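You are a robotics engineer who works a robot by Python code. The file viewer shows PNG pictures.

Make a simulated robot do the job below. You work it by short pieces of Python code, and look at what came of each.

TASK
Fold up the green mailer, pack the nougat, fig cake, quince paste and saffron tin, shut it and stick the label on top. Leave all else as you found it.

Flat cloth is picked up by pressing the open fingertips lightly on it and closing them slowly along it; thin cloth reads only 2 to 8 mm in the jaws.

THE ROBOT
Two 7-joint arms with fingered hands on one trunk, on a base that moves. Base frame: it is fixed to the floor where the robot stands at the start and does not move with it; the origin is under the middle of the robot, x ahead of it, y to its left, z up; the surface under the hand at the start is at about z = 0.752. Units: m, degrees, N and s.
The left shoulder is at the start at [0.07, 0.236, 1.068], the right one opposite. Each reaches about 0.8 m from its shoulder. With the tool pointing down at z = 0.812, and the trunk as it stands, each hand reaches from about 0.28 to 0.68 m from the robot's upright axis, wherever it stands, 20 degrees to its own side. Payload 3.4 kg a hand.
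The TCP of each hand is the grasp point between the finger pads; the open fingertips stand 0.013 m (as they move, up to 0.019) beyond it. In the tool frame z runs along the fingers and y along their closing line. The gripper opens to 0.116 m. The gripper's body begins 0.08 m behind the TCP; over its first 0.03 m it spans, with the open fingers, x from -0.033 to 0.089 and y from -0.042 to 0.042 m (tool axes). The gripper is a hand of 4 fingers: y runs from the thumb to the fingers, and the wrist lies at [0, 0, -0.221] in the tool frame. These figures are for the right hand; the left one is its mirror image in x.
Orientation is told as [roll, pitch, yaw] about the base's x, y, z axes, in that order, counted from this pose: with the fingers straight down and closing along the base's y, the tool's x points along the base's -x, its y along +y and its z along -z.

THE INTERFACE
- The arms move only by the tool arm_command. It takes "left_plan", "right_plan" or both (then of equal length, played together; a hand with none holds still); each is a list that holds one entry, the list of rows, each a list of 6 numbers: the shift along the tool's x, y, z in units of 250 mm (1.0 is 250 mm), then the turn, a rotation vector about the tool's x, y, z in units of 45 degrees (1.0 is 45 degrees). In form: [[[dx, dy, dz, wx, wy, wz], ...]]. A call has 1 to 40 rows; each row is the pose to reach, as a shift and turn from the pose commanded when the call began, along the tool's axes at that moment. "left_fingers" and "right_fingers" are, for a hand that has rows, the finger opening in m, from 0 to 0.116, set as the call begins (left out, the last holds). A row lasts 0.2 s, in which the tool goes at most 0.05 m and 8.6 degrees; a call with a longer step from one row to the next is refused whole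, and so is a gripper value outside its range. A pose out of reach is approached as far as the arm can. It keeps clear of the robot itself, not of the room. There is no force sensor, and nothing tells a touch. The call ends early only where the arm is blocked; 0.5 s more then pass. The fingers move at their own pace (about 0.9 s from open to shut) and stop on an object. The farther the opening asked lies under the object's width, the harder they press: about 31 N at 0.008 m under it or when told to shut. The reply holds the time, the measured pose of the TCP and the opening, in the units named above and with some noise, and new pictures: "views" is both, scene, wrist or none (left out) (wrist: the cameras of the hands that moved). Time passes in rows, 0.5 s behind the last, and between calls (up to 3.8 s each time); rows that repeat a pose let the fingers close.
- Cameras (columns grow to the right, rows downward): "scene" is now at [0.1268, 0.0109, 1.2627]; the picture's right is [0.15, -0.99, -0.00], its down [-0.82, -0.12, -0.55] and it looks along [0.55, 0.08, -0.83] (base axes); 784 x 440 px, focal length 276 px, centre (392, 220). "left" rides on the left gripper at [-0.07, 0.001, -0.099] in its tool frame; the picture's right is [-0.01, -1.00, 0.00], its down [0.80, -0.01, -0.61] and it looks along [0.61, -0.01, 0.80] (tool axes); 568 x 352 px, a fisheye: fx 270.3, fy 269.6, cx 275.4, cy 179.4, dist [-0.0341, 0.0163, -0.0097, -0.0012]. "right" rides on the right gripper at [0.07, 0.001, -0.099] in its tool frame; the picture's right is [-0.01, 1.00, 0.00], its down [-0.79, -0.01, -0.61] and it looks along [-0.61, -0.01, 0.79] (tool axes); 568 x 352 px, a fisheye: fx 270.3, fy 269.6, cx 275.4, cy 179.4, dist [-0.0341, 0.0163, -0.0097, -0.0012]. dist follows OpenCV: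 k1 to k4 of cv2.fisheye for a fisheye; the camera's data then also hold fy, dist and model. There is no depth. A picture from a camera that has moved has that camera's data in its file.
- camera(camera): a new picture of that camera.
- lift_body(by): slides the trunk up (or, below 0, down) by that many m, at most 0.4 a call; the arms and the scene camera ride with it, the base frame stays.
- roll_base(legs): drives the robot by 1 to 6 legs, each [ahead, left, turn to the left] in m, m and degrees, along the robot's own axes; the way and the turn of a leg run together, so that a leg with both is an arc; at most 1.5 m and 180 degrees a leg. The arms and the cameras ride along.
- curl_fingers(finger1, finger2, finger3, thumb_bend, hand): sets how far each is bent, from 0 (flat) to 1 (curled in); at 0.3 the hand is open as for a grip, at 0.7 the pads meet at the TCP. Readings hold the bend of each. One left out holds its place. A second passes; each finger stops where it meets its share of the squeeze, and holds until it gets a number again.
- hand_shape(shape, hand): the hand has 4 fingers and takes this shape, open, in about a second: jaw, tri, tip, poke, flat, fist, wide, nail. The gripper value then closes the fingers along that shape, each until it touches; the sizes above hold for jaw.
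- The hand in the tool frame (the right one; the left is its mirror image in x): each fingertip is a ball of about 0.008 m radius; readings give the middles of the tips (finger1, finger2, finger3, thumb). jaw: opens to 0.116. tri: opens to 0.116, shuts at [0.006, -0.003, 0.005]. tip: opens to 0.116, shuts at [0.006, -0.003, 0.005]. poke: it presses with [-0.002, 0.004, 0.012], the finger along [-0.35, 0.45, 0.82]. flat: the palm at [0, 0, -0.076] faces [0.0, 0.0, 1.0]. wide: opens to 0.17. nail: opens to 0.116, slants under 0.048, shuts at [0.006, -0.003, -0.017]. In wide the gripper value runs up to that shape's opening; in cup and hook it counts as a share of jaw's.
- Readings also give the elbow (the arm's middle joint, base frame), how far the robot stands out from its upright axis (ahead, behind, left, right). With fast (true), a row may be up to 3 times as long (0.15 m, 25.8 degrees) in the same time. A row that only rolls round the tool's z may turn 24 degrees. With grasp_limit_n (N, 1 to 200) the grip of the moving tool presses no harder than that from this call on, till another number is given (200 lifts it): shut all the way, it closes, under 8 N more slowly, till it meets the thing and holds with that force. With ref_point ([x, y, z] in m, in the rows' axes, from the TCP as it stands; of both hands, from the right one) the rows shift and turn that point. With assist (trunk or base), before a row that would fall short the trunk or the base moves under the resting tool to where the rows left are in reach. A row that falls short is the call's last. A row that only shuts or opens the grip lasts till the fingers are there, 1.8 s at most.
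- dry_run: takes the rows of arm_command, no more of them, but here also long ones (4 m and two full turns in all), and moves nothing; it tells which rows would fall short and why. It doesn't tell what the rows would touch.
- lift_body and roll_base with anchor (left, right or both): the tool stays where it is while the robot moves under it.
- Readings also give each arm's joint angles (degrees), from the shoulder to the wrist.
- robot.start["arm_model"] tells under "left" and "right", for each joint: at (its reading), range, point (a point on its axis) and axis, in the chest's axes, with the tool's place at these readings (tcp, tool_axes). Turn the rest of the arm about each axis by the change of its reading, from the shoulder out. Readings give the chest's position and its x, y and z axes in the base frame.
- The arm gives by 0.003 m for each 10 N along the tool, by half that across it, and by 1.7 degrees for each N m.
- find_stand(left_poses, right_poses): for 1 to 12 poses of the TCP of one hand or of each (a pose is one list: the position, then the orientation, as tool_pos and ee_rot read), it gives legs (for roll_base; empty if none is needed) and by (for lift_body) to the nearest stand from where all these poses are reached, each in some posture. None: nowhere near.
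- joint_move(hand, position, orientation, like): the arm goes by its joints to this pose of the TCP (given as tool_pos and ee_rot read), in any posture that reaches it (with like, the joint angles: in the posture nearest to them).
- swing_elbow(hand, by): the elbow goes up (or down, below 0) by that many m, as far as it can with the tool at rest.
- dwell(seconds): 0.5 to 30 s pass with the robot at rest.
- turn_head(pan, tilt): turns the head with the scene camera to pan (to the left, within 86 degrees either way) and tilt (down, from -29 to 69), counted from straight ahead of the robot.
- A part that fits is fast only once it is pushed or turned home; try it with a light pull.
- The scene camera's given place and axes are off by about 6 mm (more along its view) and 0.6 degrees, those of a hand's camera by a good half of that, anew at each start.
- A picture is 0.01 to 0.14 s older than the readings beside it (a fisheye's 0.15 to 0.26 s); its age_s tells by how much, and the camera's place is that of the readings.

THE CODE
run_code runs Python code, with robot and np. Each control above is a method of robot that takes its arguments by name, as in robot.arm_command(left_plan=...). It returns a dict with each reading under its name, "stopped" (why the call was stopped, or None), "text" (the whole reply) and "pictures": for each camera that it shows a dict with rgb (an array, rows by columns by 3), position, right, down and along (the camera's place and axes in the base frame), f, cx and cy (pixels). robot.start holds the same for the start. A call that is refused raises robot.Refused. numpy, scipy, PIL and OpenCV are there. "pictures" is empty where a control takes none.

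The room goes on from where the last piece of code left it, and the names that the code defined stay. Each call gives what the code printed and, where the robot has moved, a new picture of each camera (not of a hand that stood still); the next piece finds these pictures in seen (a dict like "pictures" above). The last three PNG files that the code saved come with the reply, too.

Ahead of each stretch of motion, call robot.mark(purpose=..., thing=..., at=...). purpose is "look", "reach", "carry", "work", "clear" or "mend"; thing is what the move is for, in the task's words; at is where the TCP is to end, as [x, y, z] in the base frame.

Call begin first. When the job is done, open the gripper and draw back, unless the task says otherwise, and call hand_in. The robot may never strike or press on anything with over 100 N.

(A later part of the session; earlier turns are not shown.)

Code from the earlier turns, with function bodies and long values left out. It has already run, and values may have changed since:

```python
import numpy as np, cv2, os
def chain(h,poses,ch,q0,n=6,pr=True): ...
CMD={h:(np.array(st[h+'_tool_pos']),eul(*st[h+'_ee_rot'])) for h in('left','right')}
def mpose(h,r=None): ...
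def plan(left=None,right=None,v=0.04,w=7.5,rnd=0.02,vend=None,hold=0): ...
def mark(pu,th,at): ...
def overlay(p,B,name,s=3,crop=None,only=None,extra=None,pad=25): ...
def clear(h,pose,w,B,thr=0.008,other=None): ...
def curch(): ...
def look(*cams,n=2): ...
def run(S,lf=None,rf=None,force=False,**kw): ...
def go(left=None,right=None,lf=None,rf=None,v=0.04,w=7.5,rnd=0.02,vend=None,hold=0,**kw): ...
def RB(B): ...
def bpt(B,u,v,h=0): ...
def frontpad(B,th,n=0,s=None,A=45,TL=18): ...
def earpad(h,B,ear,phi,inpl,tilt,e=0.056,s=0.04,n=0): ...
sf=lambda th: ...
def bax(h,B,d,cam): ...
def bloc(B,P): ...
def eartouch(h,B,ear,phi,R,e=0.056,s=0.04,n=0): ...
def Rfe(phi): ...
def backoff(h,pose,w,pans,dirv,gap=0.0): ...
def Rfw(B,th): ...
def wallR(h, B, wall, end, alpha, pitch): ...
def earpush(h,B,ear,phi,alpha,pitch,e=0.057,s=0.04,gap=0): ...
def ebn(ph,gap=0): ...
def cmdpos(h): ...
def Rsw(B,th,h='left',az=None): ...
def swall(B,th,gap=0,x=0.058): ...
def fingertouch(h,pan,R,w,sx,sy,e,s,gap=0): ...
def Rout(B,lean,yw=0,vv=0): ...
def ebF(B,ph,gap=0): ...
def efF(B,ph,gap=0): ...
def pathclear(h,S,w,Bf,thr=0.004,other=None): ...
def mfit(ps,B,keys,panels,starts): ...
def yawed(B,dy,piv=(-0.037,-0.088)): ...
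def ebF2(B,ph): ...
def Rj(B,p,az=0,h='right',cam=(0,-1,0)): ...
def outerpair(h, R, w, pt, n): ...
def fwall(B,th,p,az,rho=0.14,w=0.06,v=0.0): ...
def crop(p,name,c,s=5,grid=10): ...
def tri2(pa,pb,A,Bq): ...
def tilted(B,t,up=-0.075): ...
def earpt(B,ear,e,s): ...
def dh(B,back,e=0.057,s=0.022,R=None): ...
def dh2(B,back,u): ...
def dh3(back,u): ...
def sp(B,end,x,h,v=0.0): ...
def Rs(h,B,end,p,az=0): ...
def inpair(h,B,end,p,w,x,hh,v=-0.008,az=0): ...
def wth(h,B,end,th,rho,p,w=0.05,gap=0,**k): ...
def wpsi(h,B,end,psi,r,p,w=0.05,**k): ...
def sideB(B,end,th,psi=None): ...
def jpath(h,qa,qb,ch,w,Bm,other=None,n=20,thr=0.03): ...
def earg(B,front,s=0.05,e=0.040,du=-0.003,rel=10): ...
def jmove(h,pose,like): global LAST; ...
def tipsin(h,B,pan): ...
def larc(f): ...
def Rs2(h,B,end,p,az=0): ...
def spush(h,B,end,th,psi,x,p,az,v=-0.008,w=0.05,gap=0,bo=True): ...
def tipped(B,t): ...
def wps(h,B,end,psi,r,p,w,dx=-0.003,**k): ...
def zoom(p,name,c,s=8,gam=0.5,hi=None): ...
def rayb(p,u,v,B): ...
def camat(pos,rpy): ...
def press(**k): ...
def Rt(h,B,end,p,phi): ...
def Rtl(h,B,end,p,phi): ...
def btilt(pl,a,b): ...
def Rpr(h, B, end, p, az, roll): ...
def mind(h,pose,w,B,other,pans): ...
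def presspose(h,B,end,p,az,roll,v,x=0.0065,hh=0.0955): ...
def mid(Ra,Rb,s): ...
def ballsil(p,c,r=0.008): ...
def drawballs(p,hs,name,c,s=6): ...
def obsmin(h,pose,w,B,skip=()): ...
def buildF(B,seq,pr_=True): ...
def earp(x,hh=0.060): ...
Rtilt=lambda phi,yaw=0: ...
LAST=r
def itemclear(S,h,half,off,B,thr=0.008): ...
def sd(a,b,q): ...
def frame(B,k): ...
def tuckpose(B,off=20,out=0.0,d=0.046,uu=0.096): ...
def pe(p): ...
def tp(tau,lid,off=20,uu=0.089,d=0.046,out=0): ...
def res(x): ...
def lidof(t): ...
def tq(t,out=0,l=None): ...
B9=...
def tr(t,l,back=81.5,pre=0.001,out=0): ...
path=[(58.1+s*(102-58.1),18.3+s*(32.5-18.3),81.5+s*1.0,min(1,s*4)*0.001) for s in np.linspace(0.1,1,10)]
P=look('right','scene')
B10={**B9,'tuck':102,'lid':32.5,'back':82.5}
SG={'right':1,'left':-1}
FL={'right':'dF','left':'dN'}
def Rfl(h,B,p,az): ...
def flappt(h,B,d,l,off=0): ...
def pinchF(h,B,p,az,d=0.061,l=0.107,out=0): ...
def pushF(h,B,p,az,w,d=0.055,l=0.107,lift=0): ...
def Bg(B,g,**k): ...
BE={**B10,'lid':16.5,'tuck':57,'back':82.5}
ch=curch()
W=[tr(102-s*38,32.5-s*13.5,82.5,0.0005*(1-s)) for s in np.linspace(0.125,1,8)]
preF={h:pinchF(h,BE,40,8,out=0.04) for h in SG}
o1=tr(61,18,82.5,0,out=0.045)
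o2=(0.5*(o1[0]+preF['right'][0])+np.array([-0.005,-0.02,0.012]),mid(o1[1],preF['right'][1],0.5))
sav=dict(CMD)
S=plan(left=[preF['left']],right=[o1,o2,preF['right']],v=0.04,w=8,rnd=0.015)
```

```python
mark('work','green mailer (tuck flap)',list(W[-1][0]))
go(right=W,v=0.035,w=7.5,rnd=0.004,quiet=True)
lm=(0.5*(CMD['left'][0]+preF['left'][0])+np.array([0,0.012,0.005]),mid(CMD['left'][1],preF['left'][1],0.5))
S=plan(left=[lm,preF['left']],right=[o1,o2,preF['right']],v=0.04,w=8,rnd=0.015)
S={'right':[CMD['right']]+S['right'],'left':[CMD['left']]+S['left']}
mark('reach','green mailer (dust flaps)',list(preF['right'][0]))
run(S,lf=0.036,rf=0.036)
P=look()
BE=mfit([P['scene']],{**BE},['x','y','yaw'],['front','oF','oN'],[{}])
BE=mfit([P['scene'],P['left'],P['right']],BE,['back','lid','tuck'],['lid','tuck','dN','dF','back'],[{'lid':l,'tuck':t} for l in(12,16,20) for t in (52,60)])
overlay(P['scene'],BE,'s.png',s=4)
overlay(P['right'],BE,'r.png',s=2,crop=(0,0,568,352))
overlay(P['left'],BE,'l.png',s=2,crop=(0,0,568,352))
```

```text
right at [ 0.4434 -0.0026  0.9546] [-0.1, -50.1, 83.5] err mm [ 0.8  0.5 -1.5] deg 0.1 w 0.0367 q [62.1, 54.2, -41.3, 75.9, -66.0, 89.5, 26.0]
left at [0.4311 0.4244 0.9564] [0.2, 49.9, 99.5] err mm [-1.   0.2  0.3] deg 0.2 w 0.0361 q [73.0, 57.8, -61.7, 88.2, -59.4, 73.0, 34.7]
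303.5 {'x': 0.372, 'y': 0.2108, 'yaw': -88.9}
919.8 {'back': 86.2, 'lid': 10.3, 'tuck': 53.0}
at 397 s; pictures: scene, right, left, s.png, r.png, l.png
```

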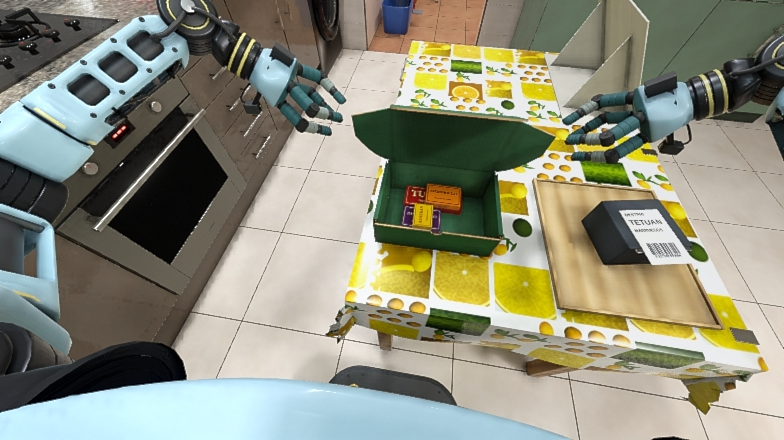

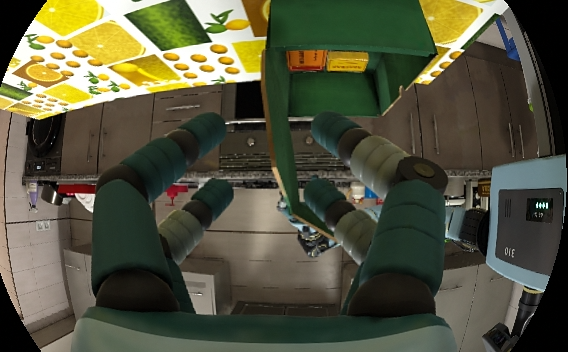

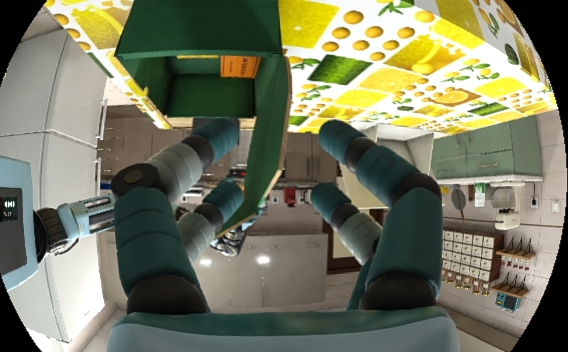

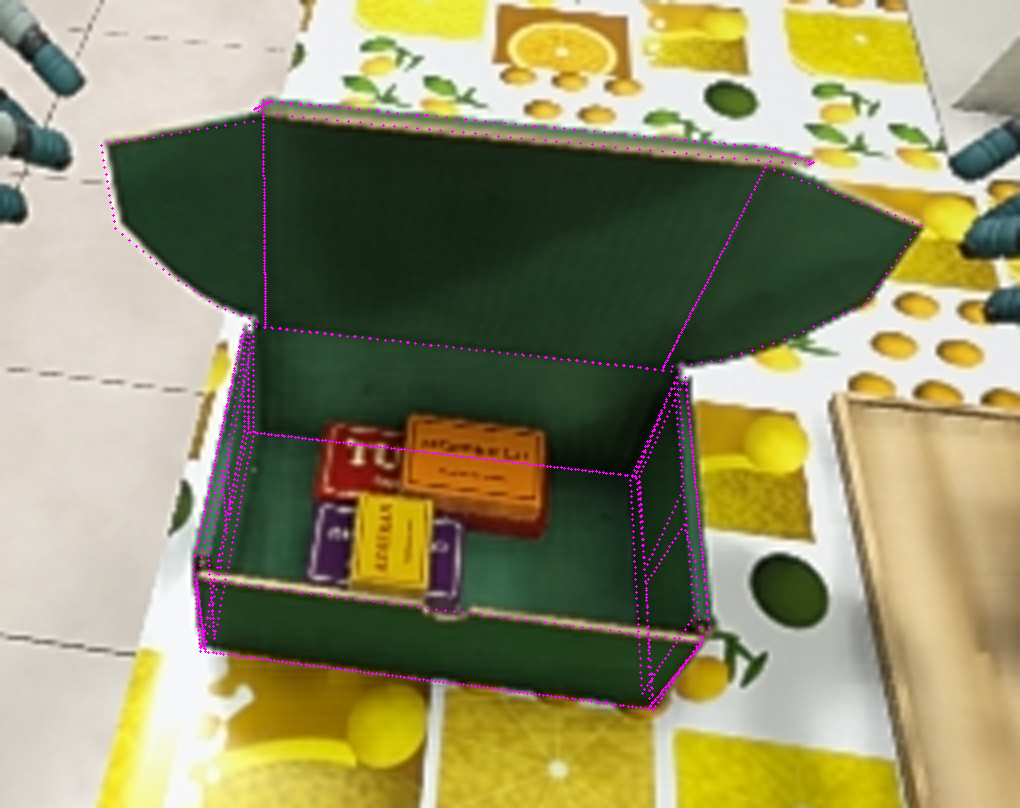

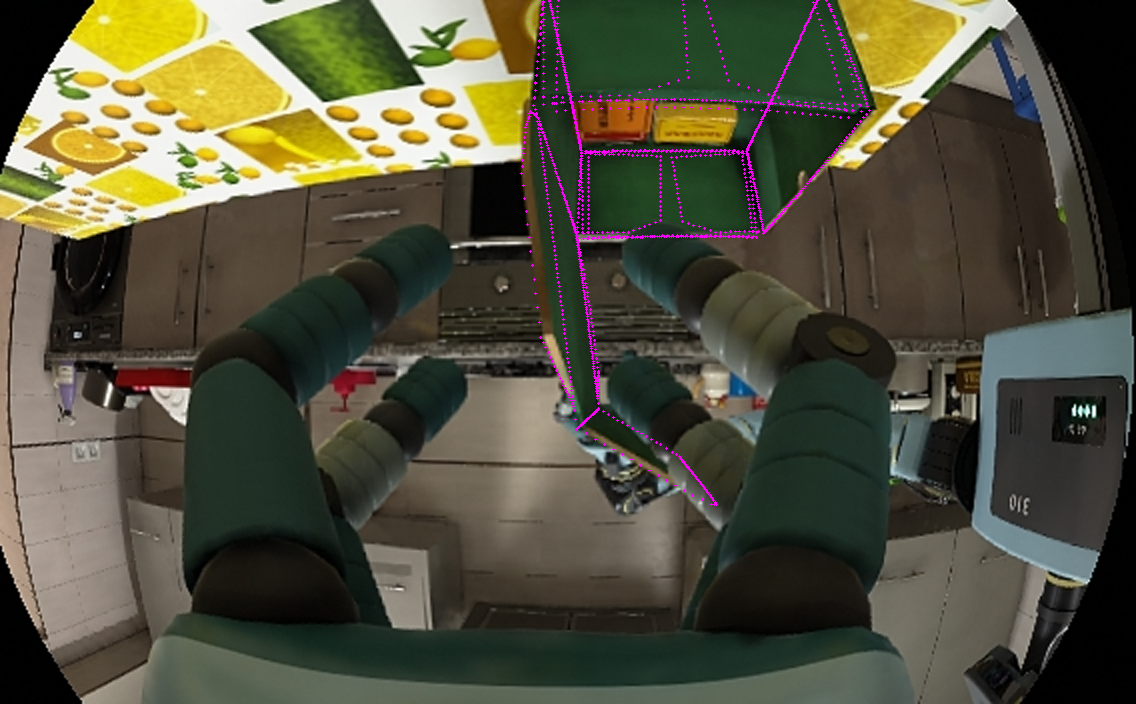

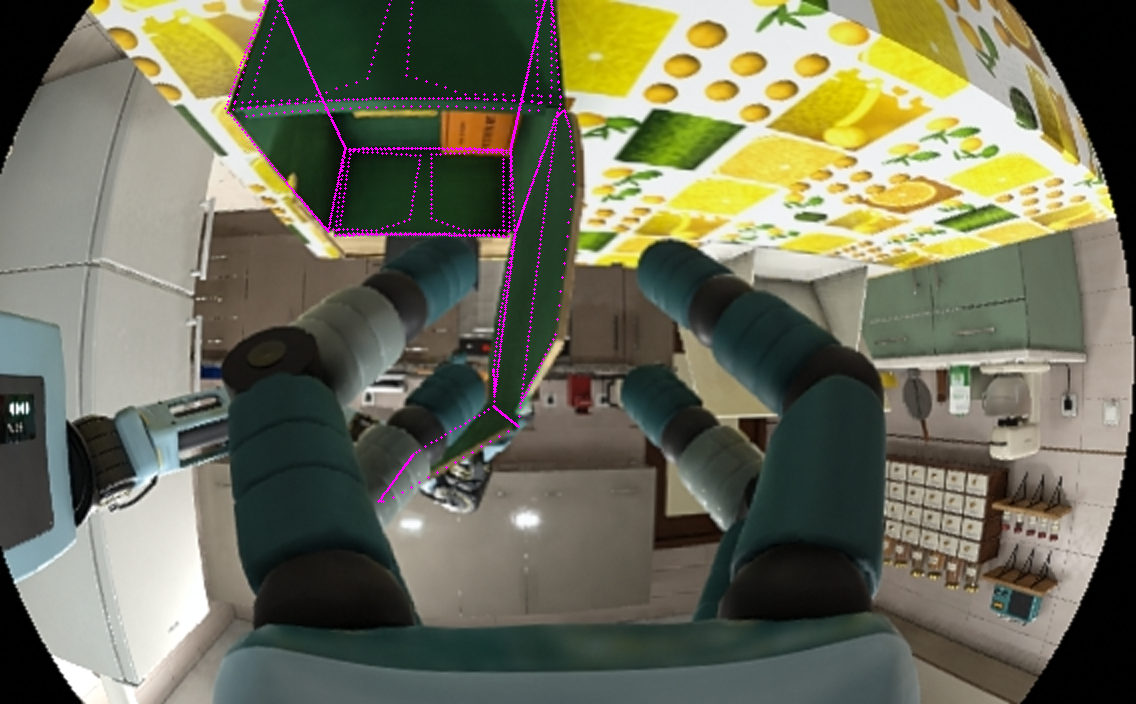

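```python
G={h:pinchF(h,BE,40,8) for h in SG}
for h in SG: print(clear(h,G[h],0.036,BE,0.012))
mark('reach','green mailer (dust flaps)',list(G['right'][0]))
go(left=[G['left']],right=[G['right']],v=0.025,quiet=True)
run({h:[CMD[h]] for h in SG},lf=0.0,rf=0.0)
P=look()
overlay(P['scene'],BE,'s.png',s=4)
print(LAST['left_fingertips'],LAST['right_fingertips'])
```

```text
[]
[]
right at [0.4436 0.03   0.931 ] [-0.2, -50.0, 83.1] err mm [-0.9  1.3 -0.5] deg 0.2 w 0.0 q [59.1, 52.7, -42.6, 80.1, -67.8, 83.9, 28.1]
left at [0.4376 0.3943 0.9301] [0.3, 49.9, 99.1] err mm [-0.1 -1.1 -1.4] deg 0.3 w 0.0 q [71.2, 54.2, -63.4, 88.3, -61.9, 69.2, 35.2]
[[-0.0186, 0.0056, 0.0042], [0.0189, 0.0059, 0.0036], [0.0185, -0.0061, 0.0043], [-0.0178, -0.0031, 0.0009]] [[0.0196, 0.0059, 0.0049], [-0.0189, 0.0101, 0.0055], [-0.02, -0.0044, 0.0045], [0.0178, -0.0042, 0.0045]]
at 401 s; pictures: scene, right, left, s.png
```

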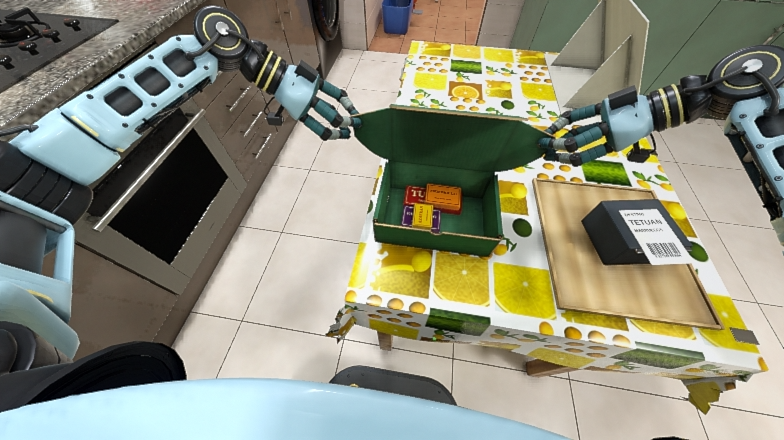

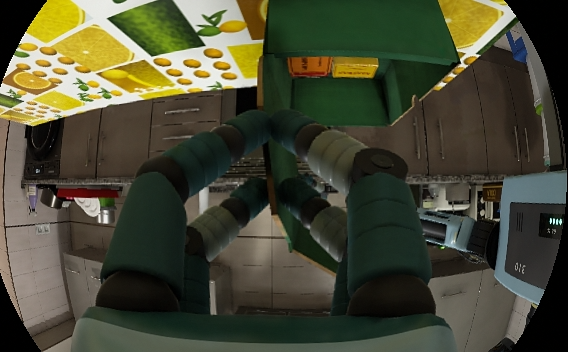

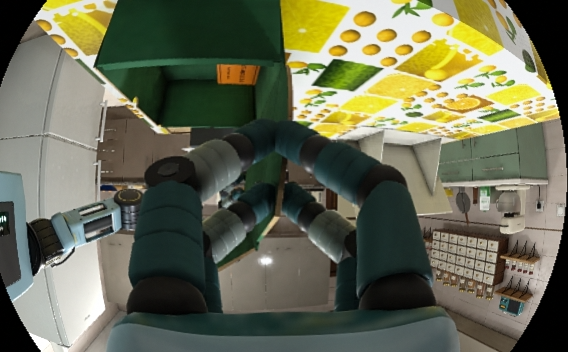

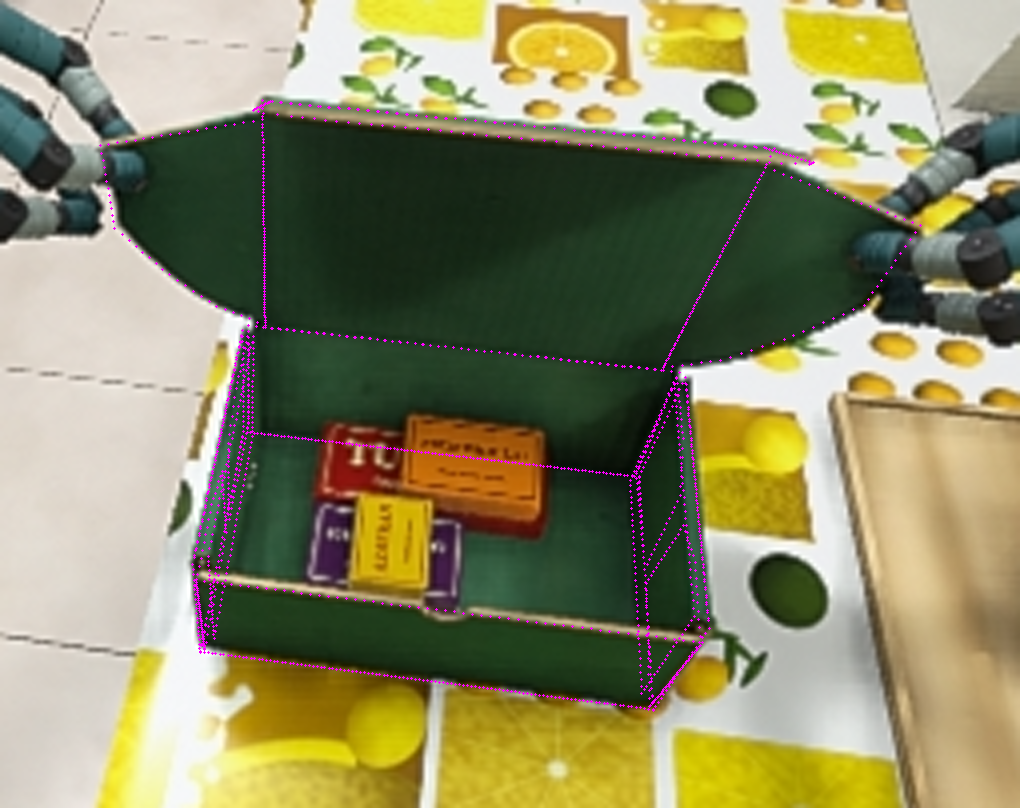

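```python
gs=np.linspace(0,62,11)[1:]
Wf={h:[pinchF(h,Bg(BE,g_,lid=10.3-1.5*min(1,g_/25)),40,8+24*g_/62) for g_ in gs] for h in SG}
mark('work','green mailer (dust flaps)',list(Wf['right'][-1][0]))
go(left=Wf['left'],right=Wf['right'],v=0.010,w=5,rnd=0.003)
P=look()
BF=Bg(BE,62,lid=8.8)
overlay(P['scene'],BF,'s.png',s=4)
overlay(P['right'],BF,'r.png',s=2,crop=(0,0,568,352))
overlay(P['left'],BF,'l.png',s=2,crop=(0,0,568,352))
print(LAST['left_fingertips'],LAST['right_fingertips'])
```

```text
left at [0.379  0.3632 0.9256] [0.4, 49.9, 124.3] err mm [-1.3  2.3 -1.3] deg 1.0 w 0.0 q [72.7, 69.5, -71.1, 123.9, -90.0, 45.6, 85.5]
right at [0.3853 0.0601 0.9261] [0.6, -50.3, 58.1] err mm [-0.6 -0.9 -0.8] deg 0.7 w 0.0 q [44.7, 75.5, -40.7, 118.9, -77.2, 52.1, 64.9]
[[-0.0186, 0.0056, 0.0042], [0.019, 0.0082, 0.0046], [0.02, -0.0046, 0.003], [-0.0178, -0.0031, 0.0009]] [[0.0193, 0.008, 0.0045], [-0.0191, 0.0101, 0.0043], [-0.0186, -0.003, 0.0028], [0.0187, -0.0017, 0.0019]]
at 403 s; pictures: scene, right, left, s.png, r.png, l.png
```

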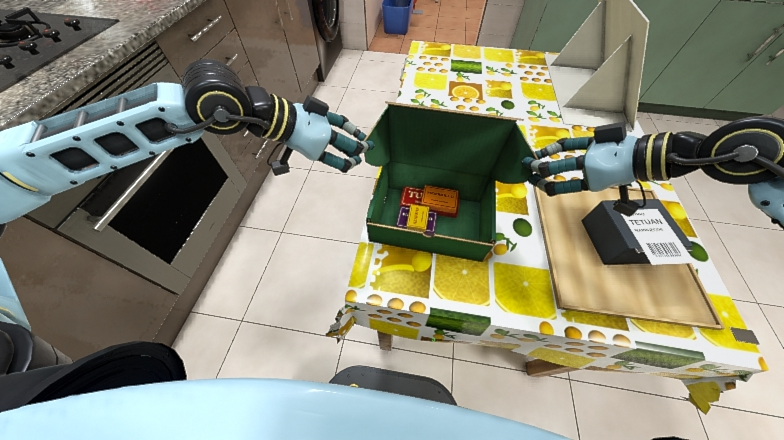

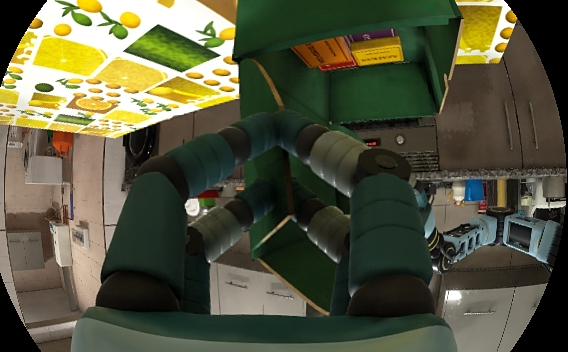

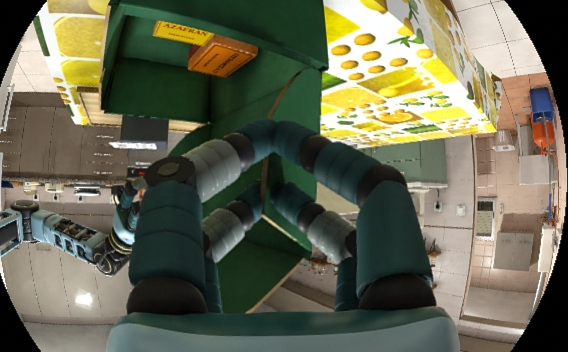

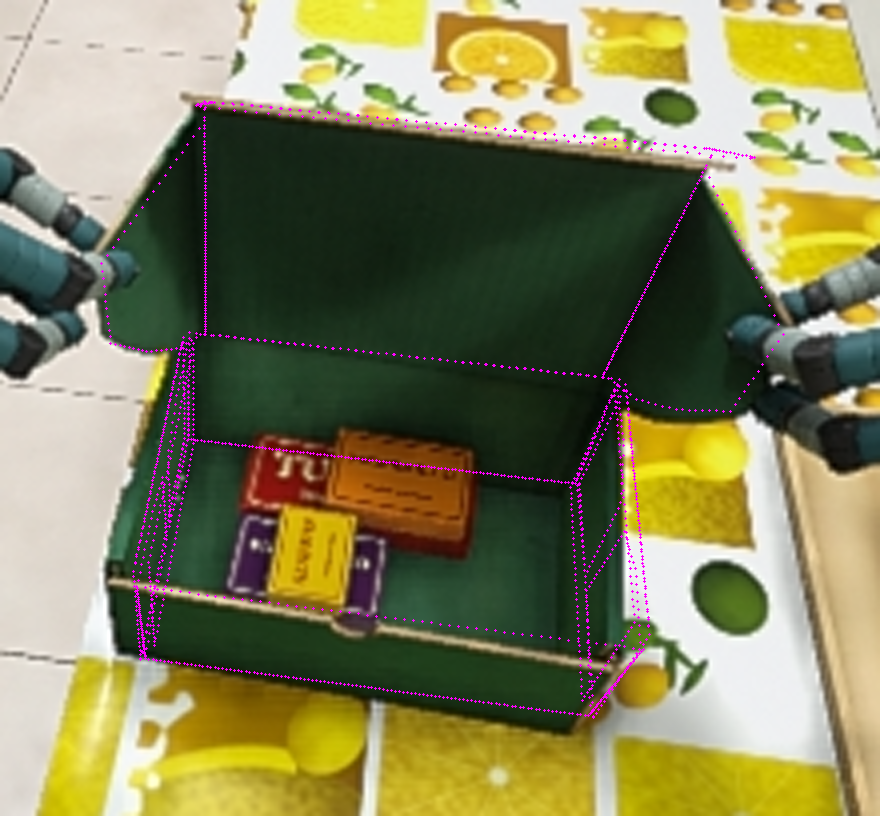

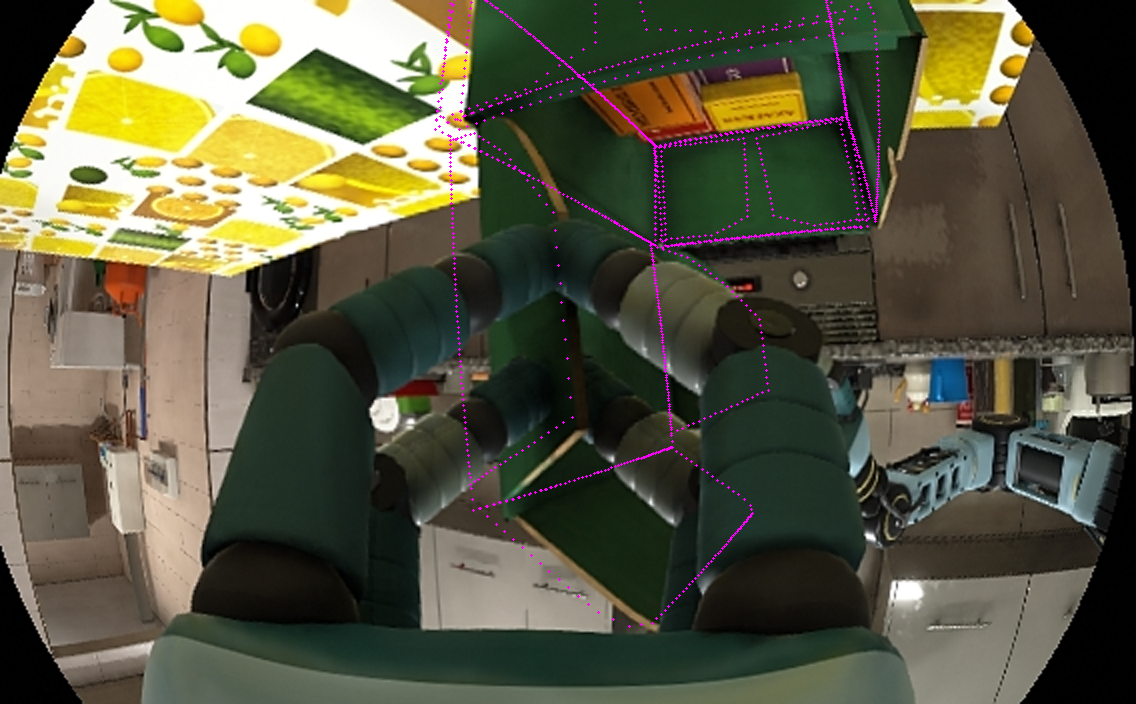

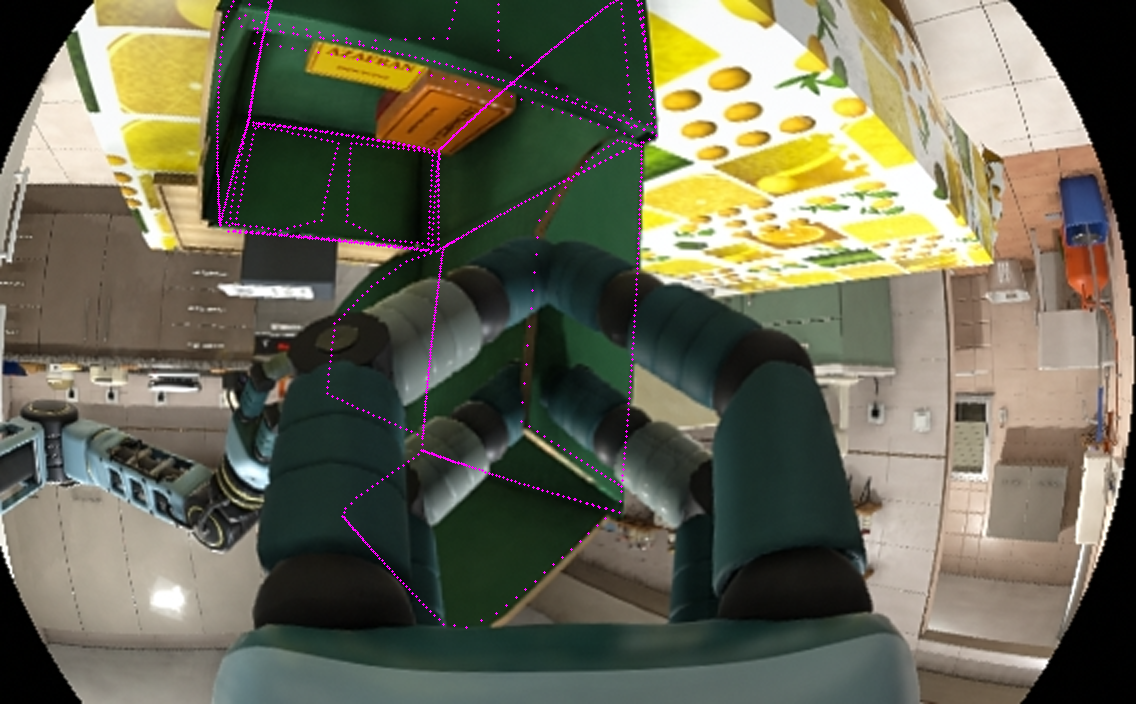

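```python
PS=[P['scene'],P['left'],P['right']]
BF=mfit([P['scene']],BF,['x','y','yaw'],['front','oF','oN'],[{'x':0.369,'y':0.222,'yaw':-93.5},{'x':0.367,'y':0.22,'yaw':-92.5}])
BF=mfit(PS,BF,['x','y','yaw','front'],['front','oF','oN'],[{}])
BF=mfit(PS,BF,['back','lid','tuck','dN','dF'],['lid','tuck','dN','dF','back'],[{'dN':a,'dF':b} for a,b in((62,62),(66,54),(60,50))])
overlay(P['scene'],BF,'s.png',s=4)
overlay(P['right'],BF,'r.png',s=2,crop=(0,0,568,352))
overlay(P['left'],BF,'l.png',s=2,crop=(0,0,568,352))
for h in SG:
    p_,R_=mpose(h);M=frame(BF,FL[h]);lh=frame(BF,'lid')[:3,0]
    for t in LAST[h+'_fingertips']:
        q=p_+R_@np.array(t)-M[:3,3]
        print(h,'d %.4f l %.4f n %.4f'%(q@M[:3,0],q@lh,q@M[:3,2]))
```

```text
291.9 {'x': 0.3642, 'y': 0.2203, 'yaw': -91.9}
638.5 {'x': 0.3629, 'y': 0.2201, 'yaw': -92.0, 'front': 86.2}
783.6 {'back': 86.7, 'lid': 6.8, 'tuck': 54.7, 'dN': 67.6, 'dF': 51.1}
right d 0.0822 l 0.0759 n -0.0060
right d 0.0588 l 0.1049 n 0.0036
right d 0.0554 l 0.1047 n -0.0091
right d 0.0800 l 0.0775 n -0.0157
left d 0.0854 l 0.0771 n -0.0090
left d 0.0642 l 0.1048 n 0.0053
left d 0.0579 l 0.1059 n -0.0060
left d 0.0824 l 0.0794 n -0.0175
at 403 s; pictures: s.png, r.png, l.png
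```

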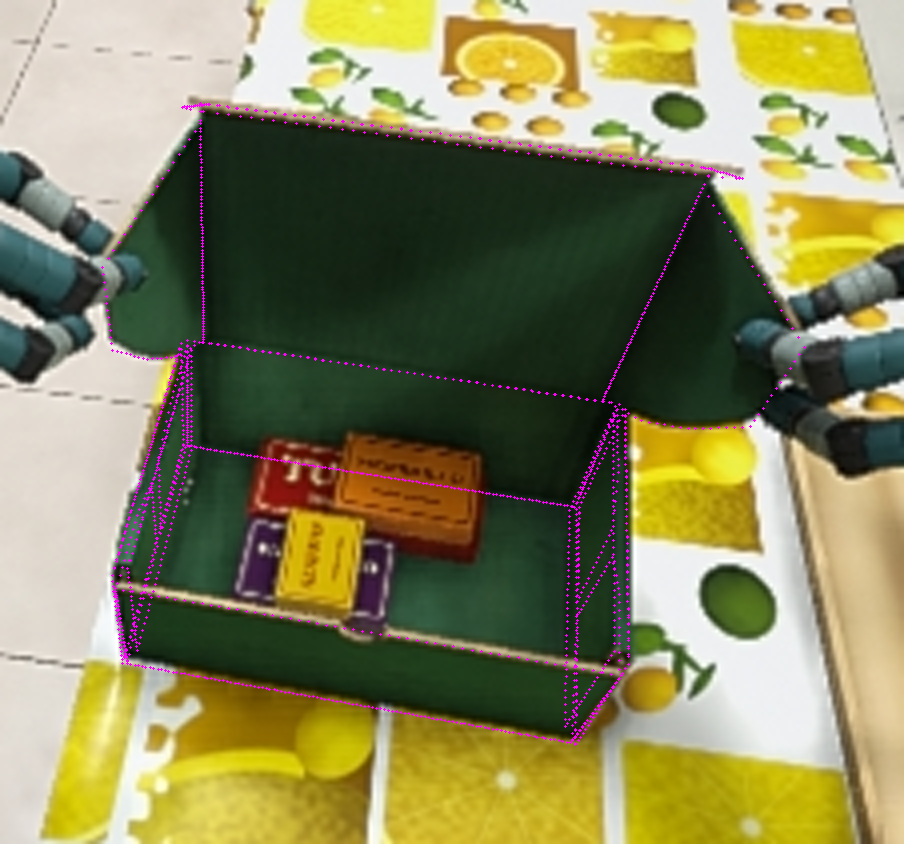

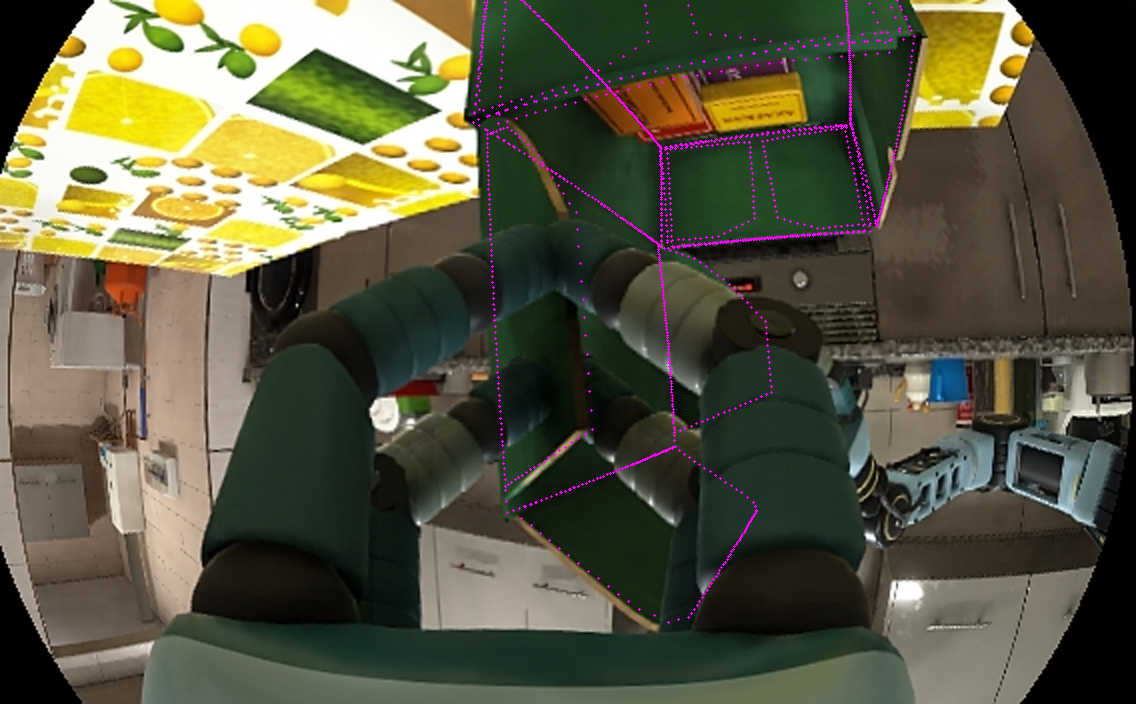

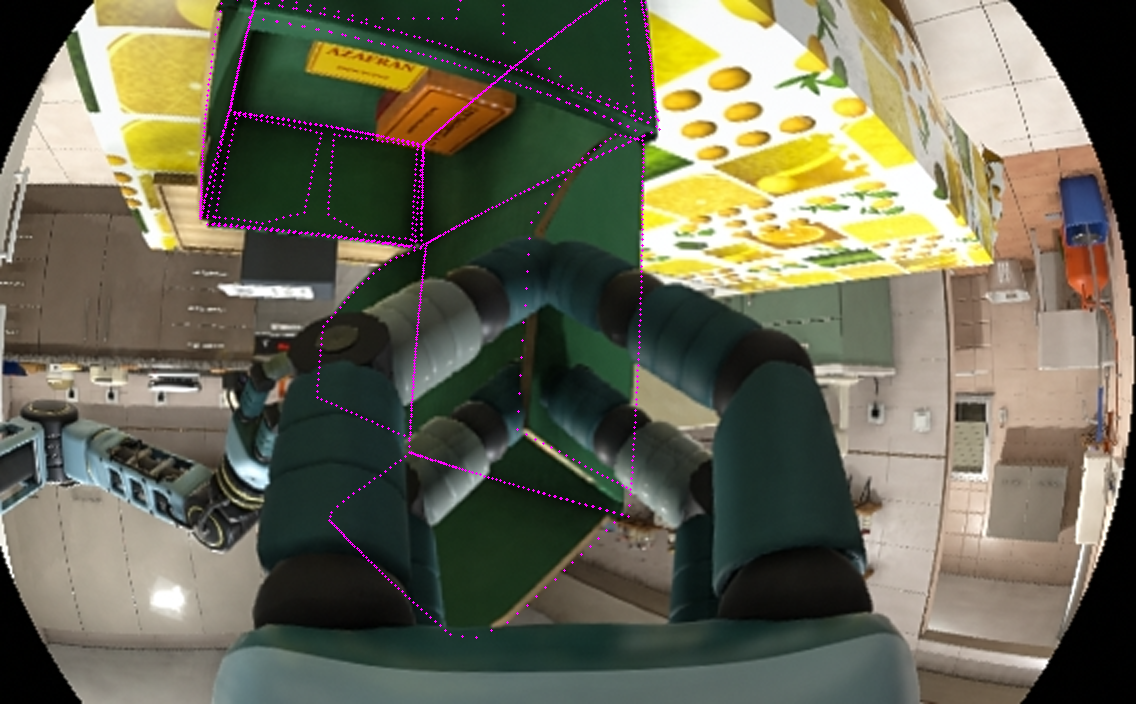

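```python
PL={}
for h in SG:
    p_,R_=CMD[h];q=p_+R_@np.array([-0.019*SG[h],0,0.005]);M=frame(BF,FL[h]);lh=frame(BF,'lid')[:3,0];q=q-M[:3,3]
    z=RB(BF).T@R_[:,2];az0=np.degrees(np.arctan2(z[1],-SG[h]*z[0]))
    PL[h]=(q@M[:3,0],q@lh,q@M[:3,2],az0);print(h,np.round(PL[h],4))
def pin2(h,s):
    d,l,n,az0=PL[h];g_=BF[FL[h]]+s*(72-BF[FL[h]]);Bx={**BF,FL[h]:g_}
    R=Rfl(h,BF,40,az0+s*(37-az0));Pp=flappt(h,Bx,d,l-0.0005*s,-n)
    return (Pp-R@np.array([-0.019*SG[h],0,0.005]),R)
W1={h:[pin2(h,s) for s in (0.25,0.5,0.75,1)] for h in SG}
mark('work','green mailer (dust flaps)',list(W1['right'][-1][0]))
go(left=W1['left'],right=W1['right'],v=0.008,w=4,rnd=0.003)
P=look();PS=[P['scene'],P['left'],P['right']]
BG=mfit([P['scene']],Bg(BF,72),['x','y','yaw'],['front','oF','oN'],[{},{'y':BF['y']+0.004}])
BG=mfit(PS,BG,['x','y','yaw','roll','z'],['front','oF','oN'],[{'roll':0}])
BG=mfit(PS,BG,['back','lid','tuck','dN','dF'],['lid','tuck','dN','dF','back'],[{'dN':a,'dF':b} for a,b in((72,72),(78,66))])
overlay(P['scene'],BG,'s.png',s=4)
overlay(P['right'],BG,'r.png',s=2,crop=(0,0,568,352))
overlay(P['left'],BG,'l.png',s=2,crop=(0,0,568,352))
```

```text
right [ 5.37000e-02  1.04500e-01 -5.00000e-03  2.88993e+01]
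left [5.76000e-02 1.05400e-01 2.00000e-04 3.51007e+01]
left at [0.3791 0.3605 0.9257] [0.1, 50.1, 126.4] err mm [ 0.8  4.  -0.6] deg 1.4 w 0.0002 q [72.7, 69.5, -71.5, 125.8, -94.7, 45.1, 91.5]
right at [0.3733 0.0757 0.9273] [1.1, -50.5, 49.2] err mm [-0.5 -3.3  1.5] deg 1.3 w 0.0 q [44.7, 77.8, -42.5, 128.2, -91.0, 47.1, 85.5]
288.8 {'x': 0.3629, 'y': 0.2238, 'yaw': -93.7}
665.7 {'x': 0.3639, 'y': 0.2233, 'yaw': -93.7, 'roll': 0.2, 'z': 0.7526}
764.0 {'back': 86.7, 'lid': 6.7, 'tuck': 55.0, 'dN': 74.1, 'dF': 66.4}
at 404 s; pictures: scene, right, left, s.png, r.png, l.png
```

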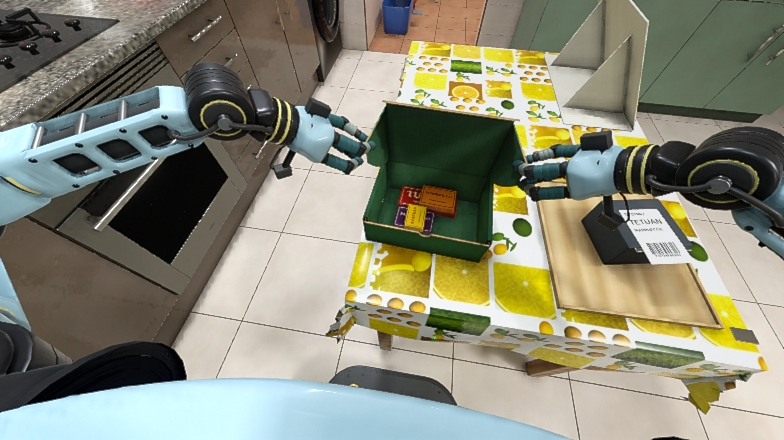

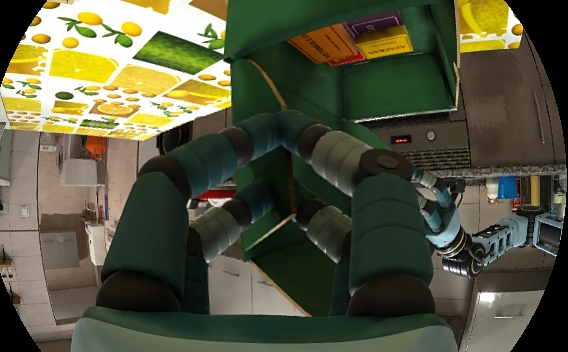

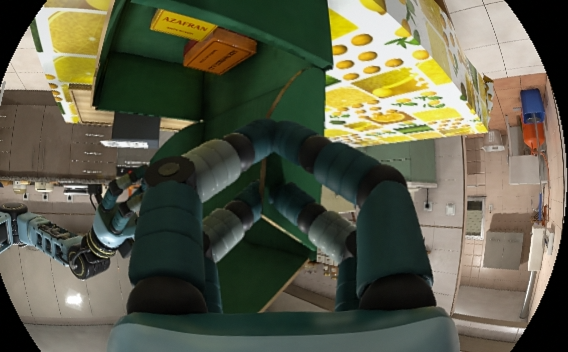

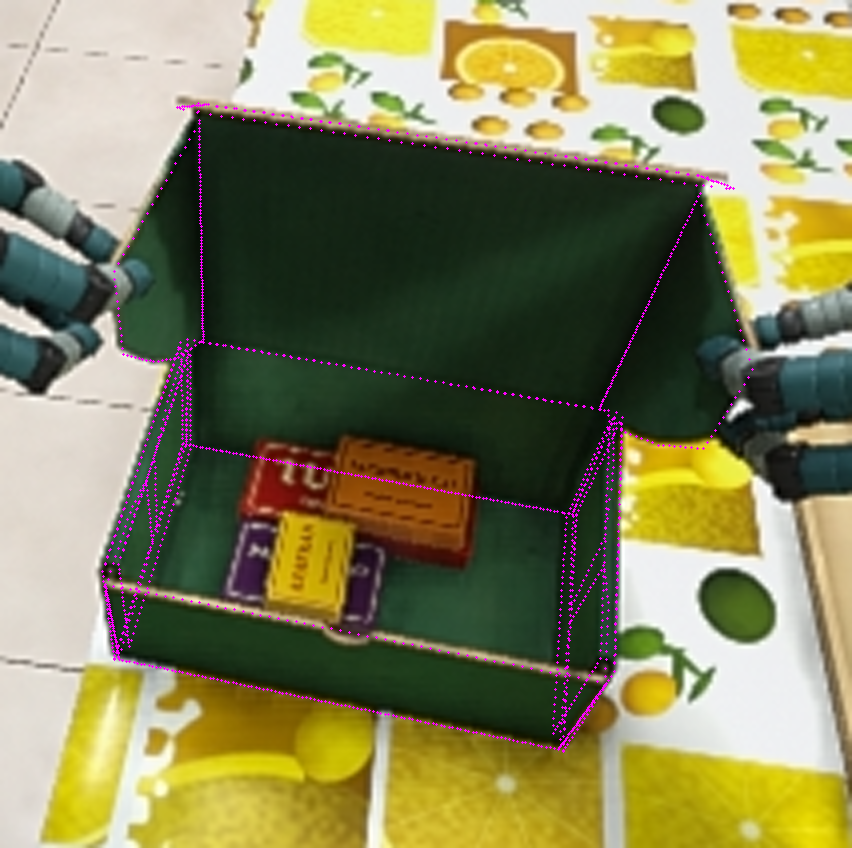

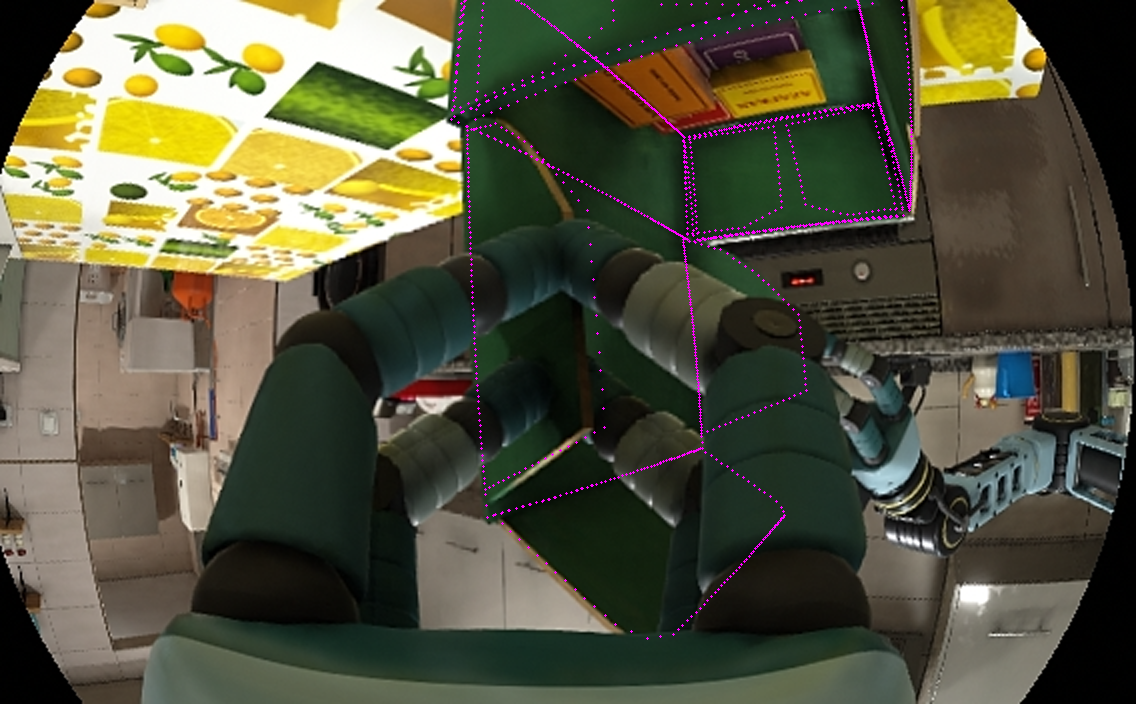

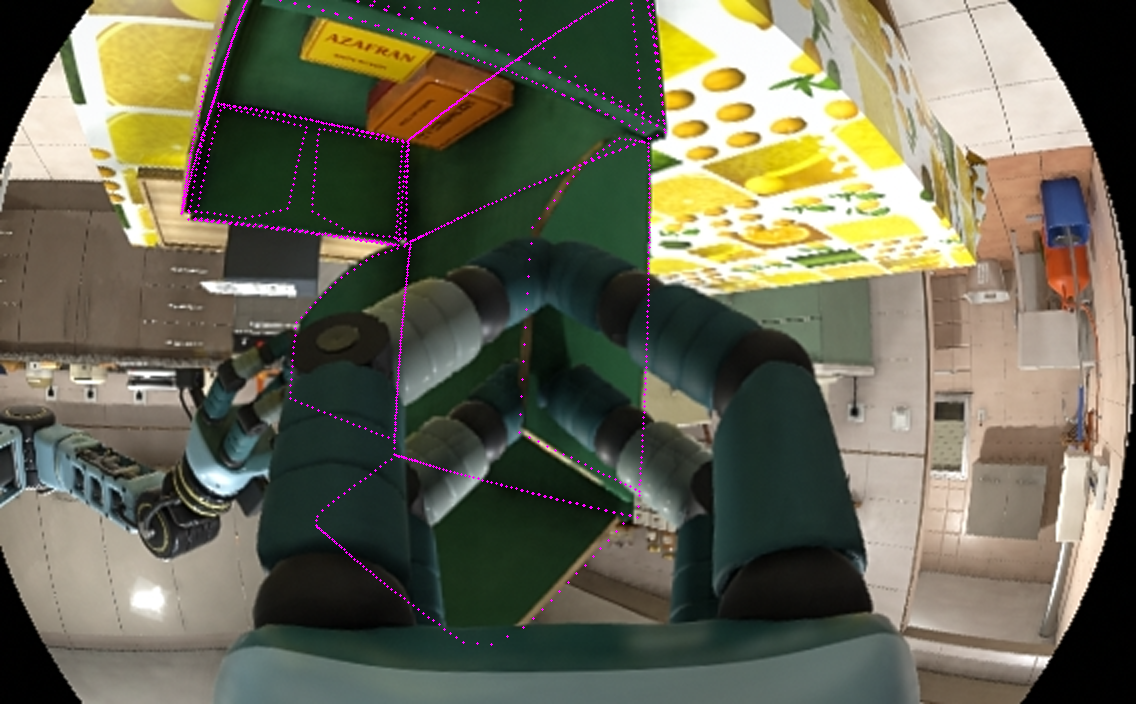

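```python
BG['roll']=0;BG['z']=0.7535
TL={}
for h in SG:
    p_,R_=mpose(h);M=frame(BG,FL[h]);lh=frame(BG,'lid')[:3,0]
    t=LAST[h+'_fingertips'][2];q=p_+R_@np.array(t)-M[:3,3]
    z=RB(BG).T@CMD[h][1][:,2];az0=np.degrees(np.arctan2(z[1],-SG[h]*z[0]))
    TL[h]=(q@M[:3,0],q@lh,q@M[:3,2],az0);print(h,np.round(TL[h],4),t)
WO=0.024
def push2(h,Bx,az,d,l=0.105,over=0.002,du=0.0,p=40):
    ps=pushF(h,Bx,p,az,WO,d,l,-over);return (ps[0]+RB(Bx)[:,0]*du,ps[1])
W2={h:[] for h in SG}
for h in SG:
    for s in (0,0.2,0.4,0.6,0.8,1):
        g_=BG[FL[h]]+s*(97-BG[FL[h]]);Bx={**BG,FL[h]:g_}
        ps=push2(h,Bx,TL[h][3]+s*(4-TL[h][3]),TL[h][0]+s*(0.055-TL[h][0]),over=0.003,du=0.002*s)
        W2[h].append(ps);print(h,round(g_),np.round(ps[0],4),clear(h,ps,WO,Bx,0.008))
    print(np.round(CMD[h][0],4))
```

```text
right [ 5.28000e-02  1.06300e-01 -9.90000e-03  3.53132e+01] [-0.0193, -0.0035, 0.0035]
left [ 5.92000e-02  1.06200e-01 -7.30000e-03  3.86868e+01] [0.0201, -0.0055, 0.0031]
right 66 [0.3591 0.0879 0.9272] ['dF:tip -3']
right 72 [0.3565 0.0898 0.927 ] ['dF:tip -3']
right 79 [0.3547 0.092  0.9268] ['dF:tip -3']
right 85 [0.3538 0.0946 0.9267] ['dF:tip -2']
right 91 [0.3538 0.0974 0.9266] ['dF:tip -2']
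right 97 [0.3547 0.1005 0.9266] ['dF:tip -1']
[0.3738 0.079  0.9258]
left 74 [0.3669 0.3527 0.9266] ['dN:tip -3']
left 79 [0.3662 0.3508 0.9266] ['dN:tip -4']
left 83 [0.3661 0.3488 0.9266] ['dN:tip -4']
left 88 [0.3669 0.3468 0.9265] ['dN:tip -5']
left 92 [0.3683 0.3446 0.9266] ['dN:tip -5']
left 97 [0.3704 0.3423 0.9266] ['dN:tip -5']
[0.3783 0.3565 0.9263]
at 404 s; pictures: none, as the robot has not moved
```

```python
Sa=plan(left=W2['left'][1:],right=W2['right'][1:],v=0.012,w=5,rnd=0.004)
mark('work','green mailer (dust flaps)',list(W2['right'][-1][0]))
print(len(Sa['left']),[np.round(p[0],3) for p in Sa['right']])
run(Sa,lf=WO,rf=WO)
P=look();PS=[P['scene'],P['left'],P['right']]
BH=mfit([P['scene']],Bg(BG,95),['x','y','yaw'],['front','oF','oN'],[{},{'y':BG['y']+0.004},{'x':BG['x']-0.006}])
BH=mfit(PS,BH,['x','y','yaw'],['front','oF','oN'],[{}])
BH=mfit(PS,BH,['back','lid','tuck','dN','dF'],['lid','tuck','dN','dF','back'],[{'dN':a,'dF':b,'lid':l} for a,b in((95,95),(100,88)) for l in (7,12)])
overlay(P['scene'],BH,'s.png',s=4)
overlay(P['right'],BH,'r.png',s=2,crop=(0,0,568,352))
overlay(P['left'],BH,'l.png',s=2,crop=(0,0,568,352))
```

```text
9 [array([0.37 , 0.081, 0.926]), array([0.362, 0.086, 0.927]), array([0.356, 0.091, 0.927]), array([0.355, 0.092, 0.927]), array([0.354, 0.094, 0.927]), array([0.354, 0.096, 0.927]), array([0.354, 0.098, 0.927]), array([0.354, 0.1  , 0.927]), array([0.355, 0.101, 0.927])]
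left at [0.3719 0.3423 0.9268] [-0.2, 50.3, 90.2] err mm [ 1.5 -0.   0.2] deg 0.3 w 0.0248 q [70.3, 56.5, -65.7, 102.5, -61.0, 65.8, 37.6]
right at [0.3551 0.1022 0.926 ] [-0.1, -49.9, 82.0] err mm [ 0.4  1.7 -0.6] deg 0.4 w 0.0236 q [48.5, 64.2, -41.3, 111.8, -68.1, 68.3, 44.6]
291.7 {'x': 0.3577, 'y': 0.2219, 'yaw': -95.1}
562.1 {'x': 0.3554, 'y': 0.2224, 'yaw': -93.7}
816.4 {'back': 85.7, 'lid': 10.6, 'tuck': 50.7, 'dN': 105.9, 'dF': 97.7}
at 407 s; pictures: scene, right, left, s.png, r.png, l.png
```

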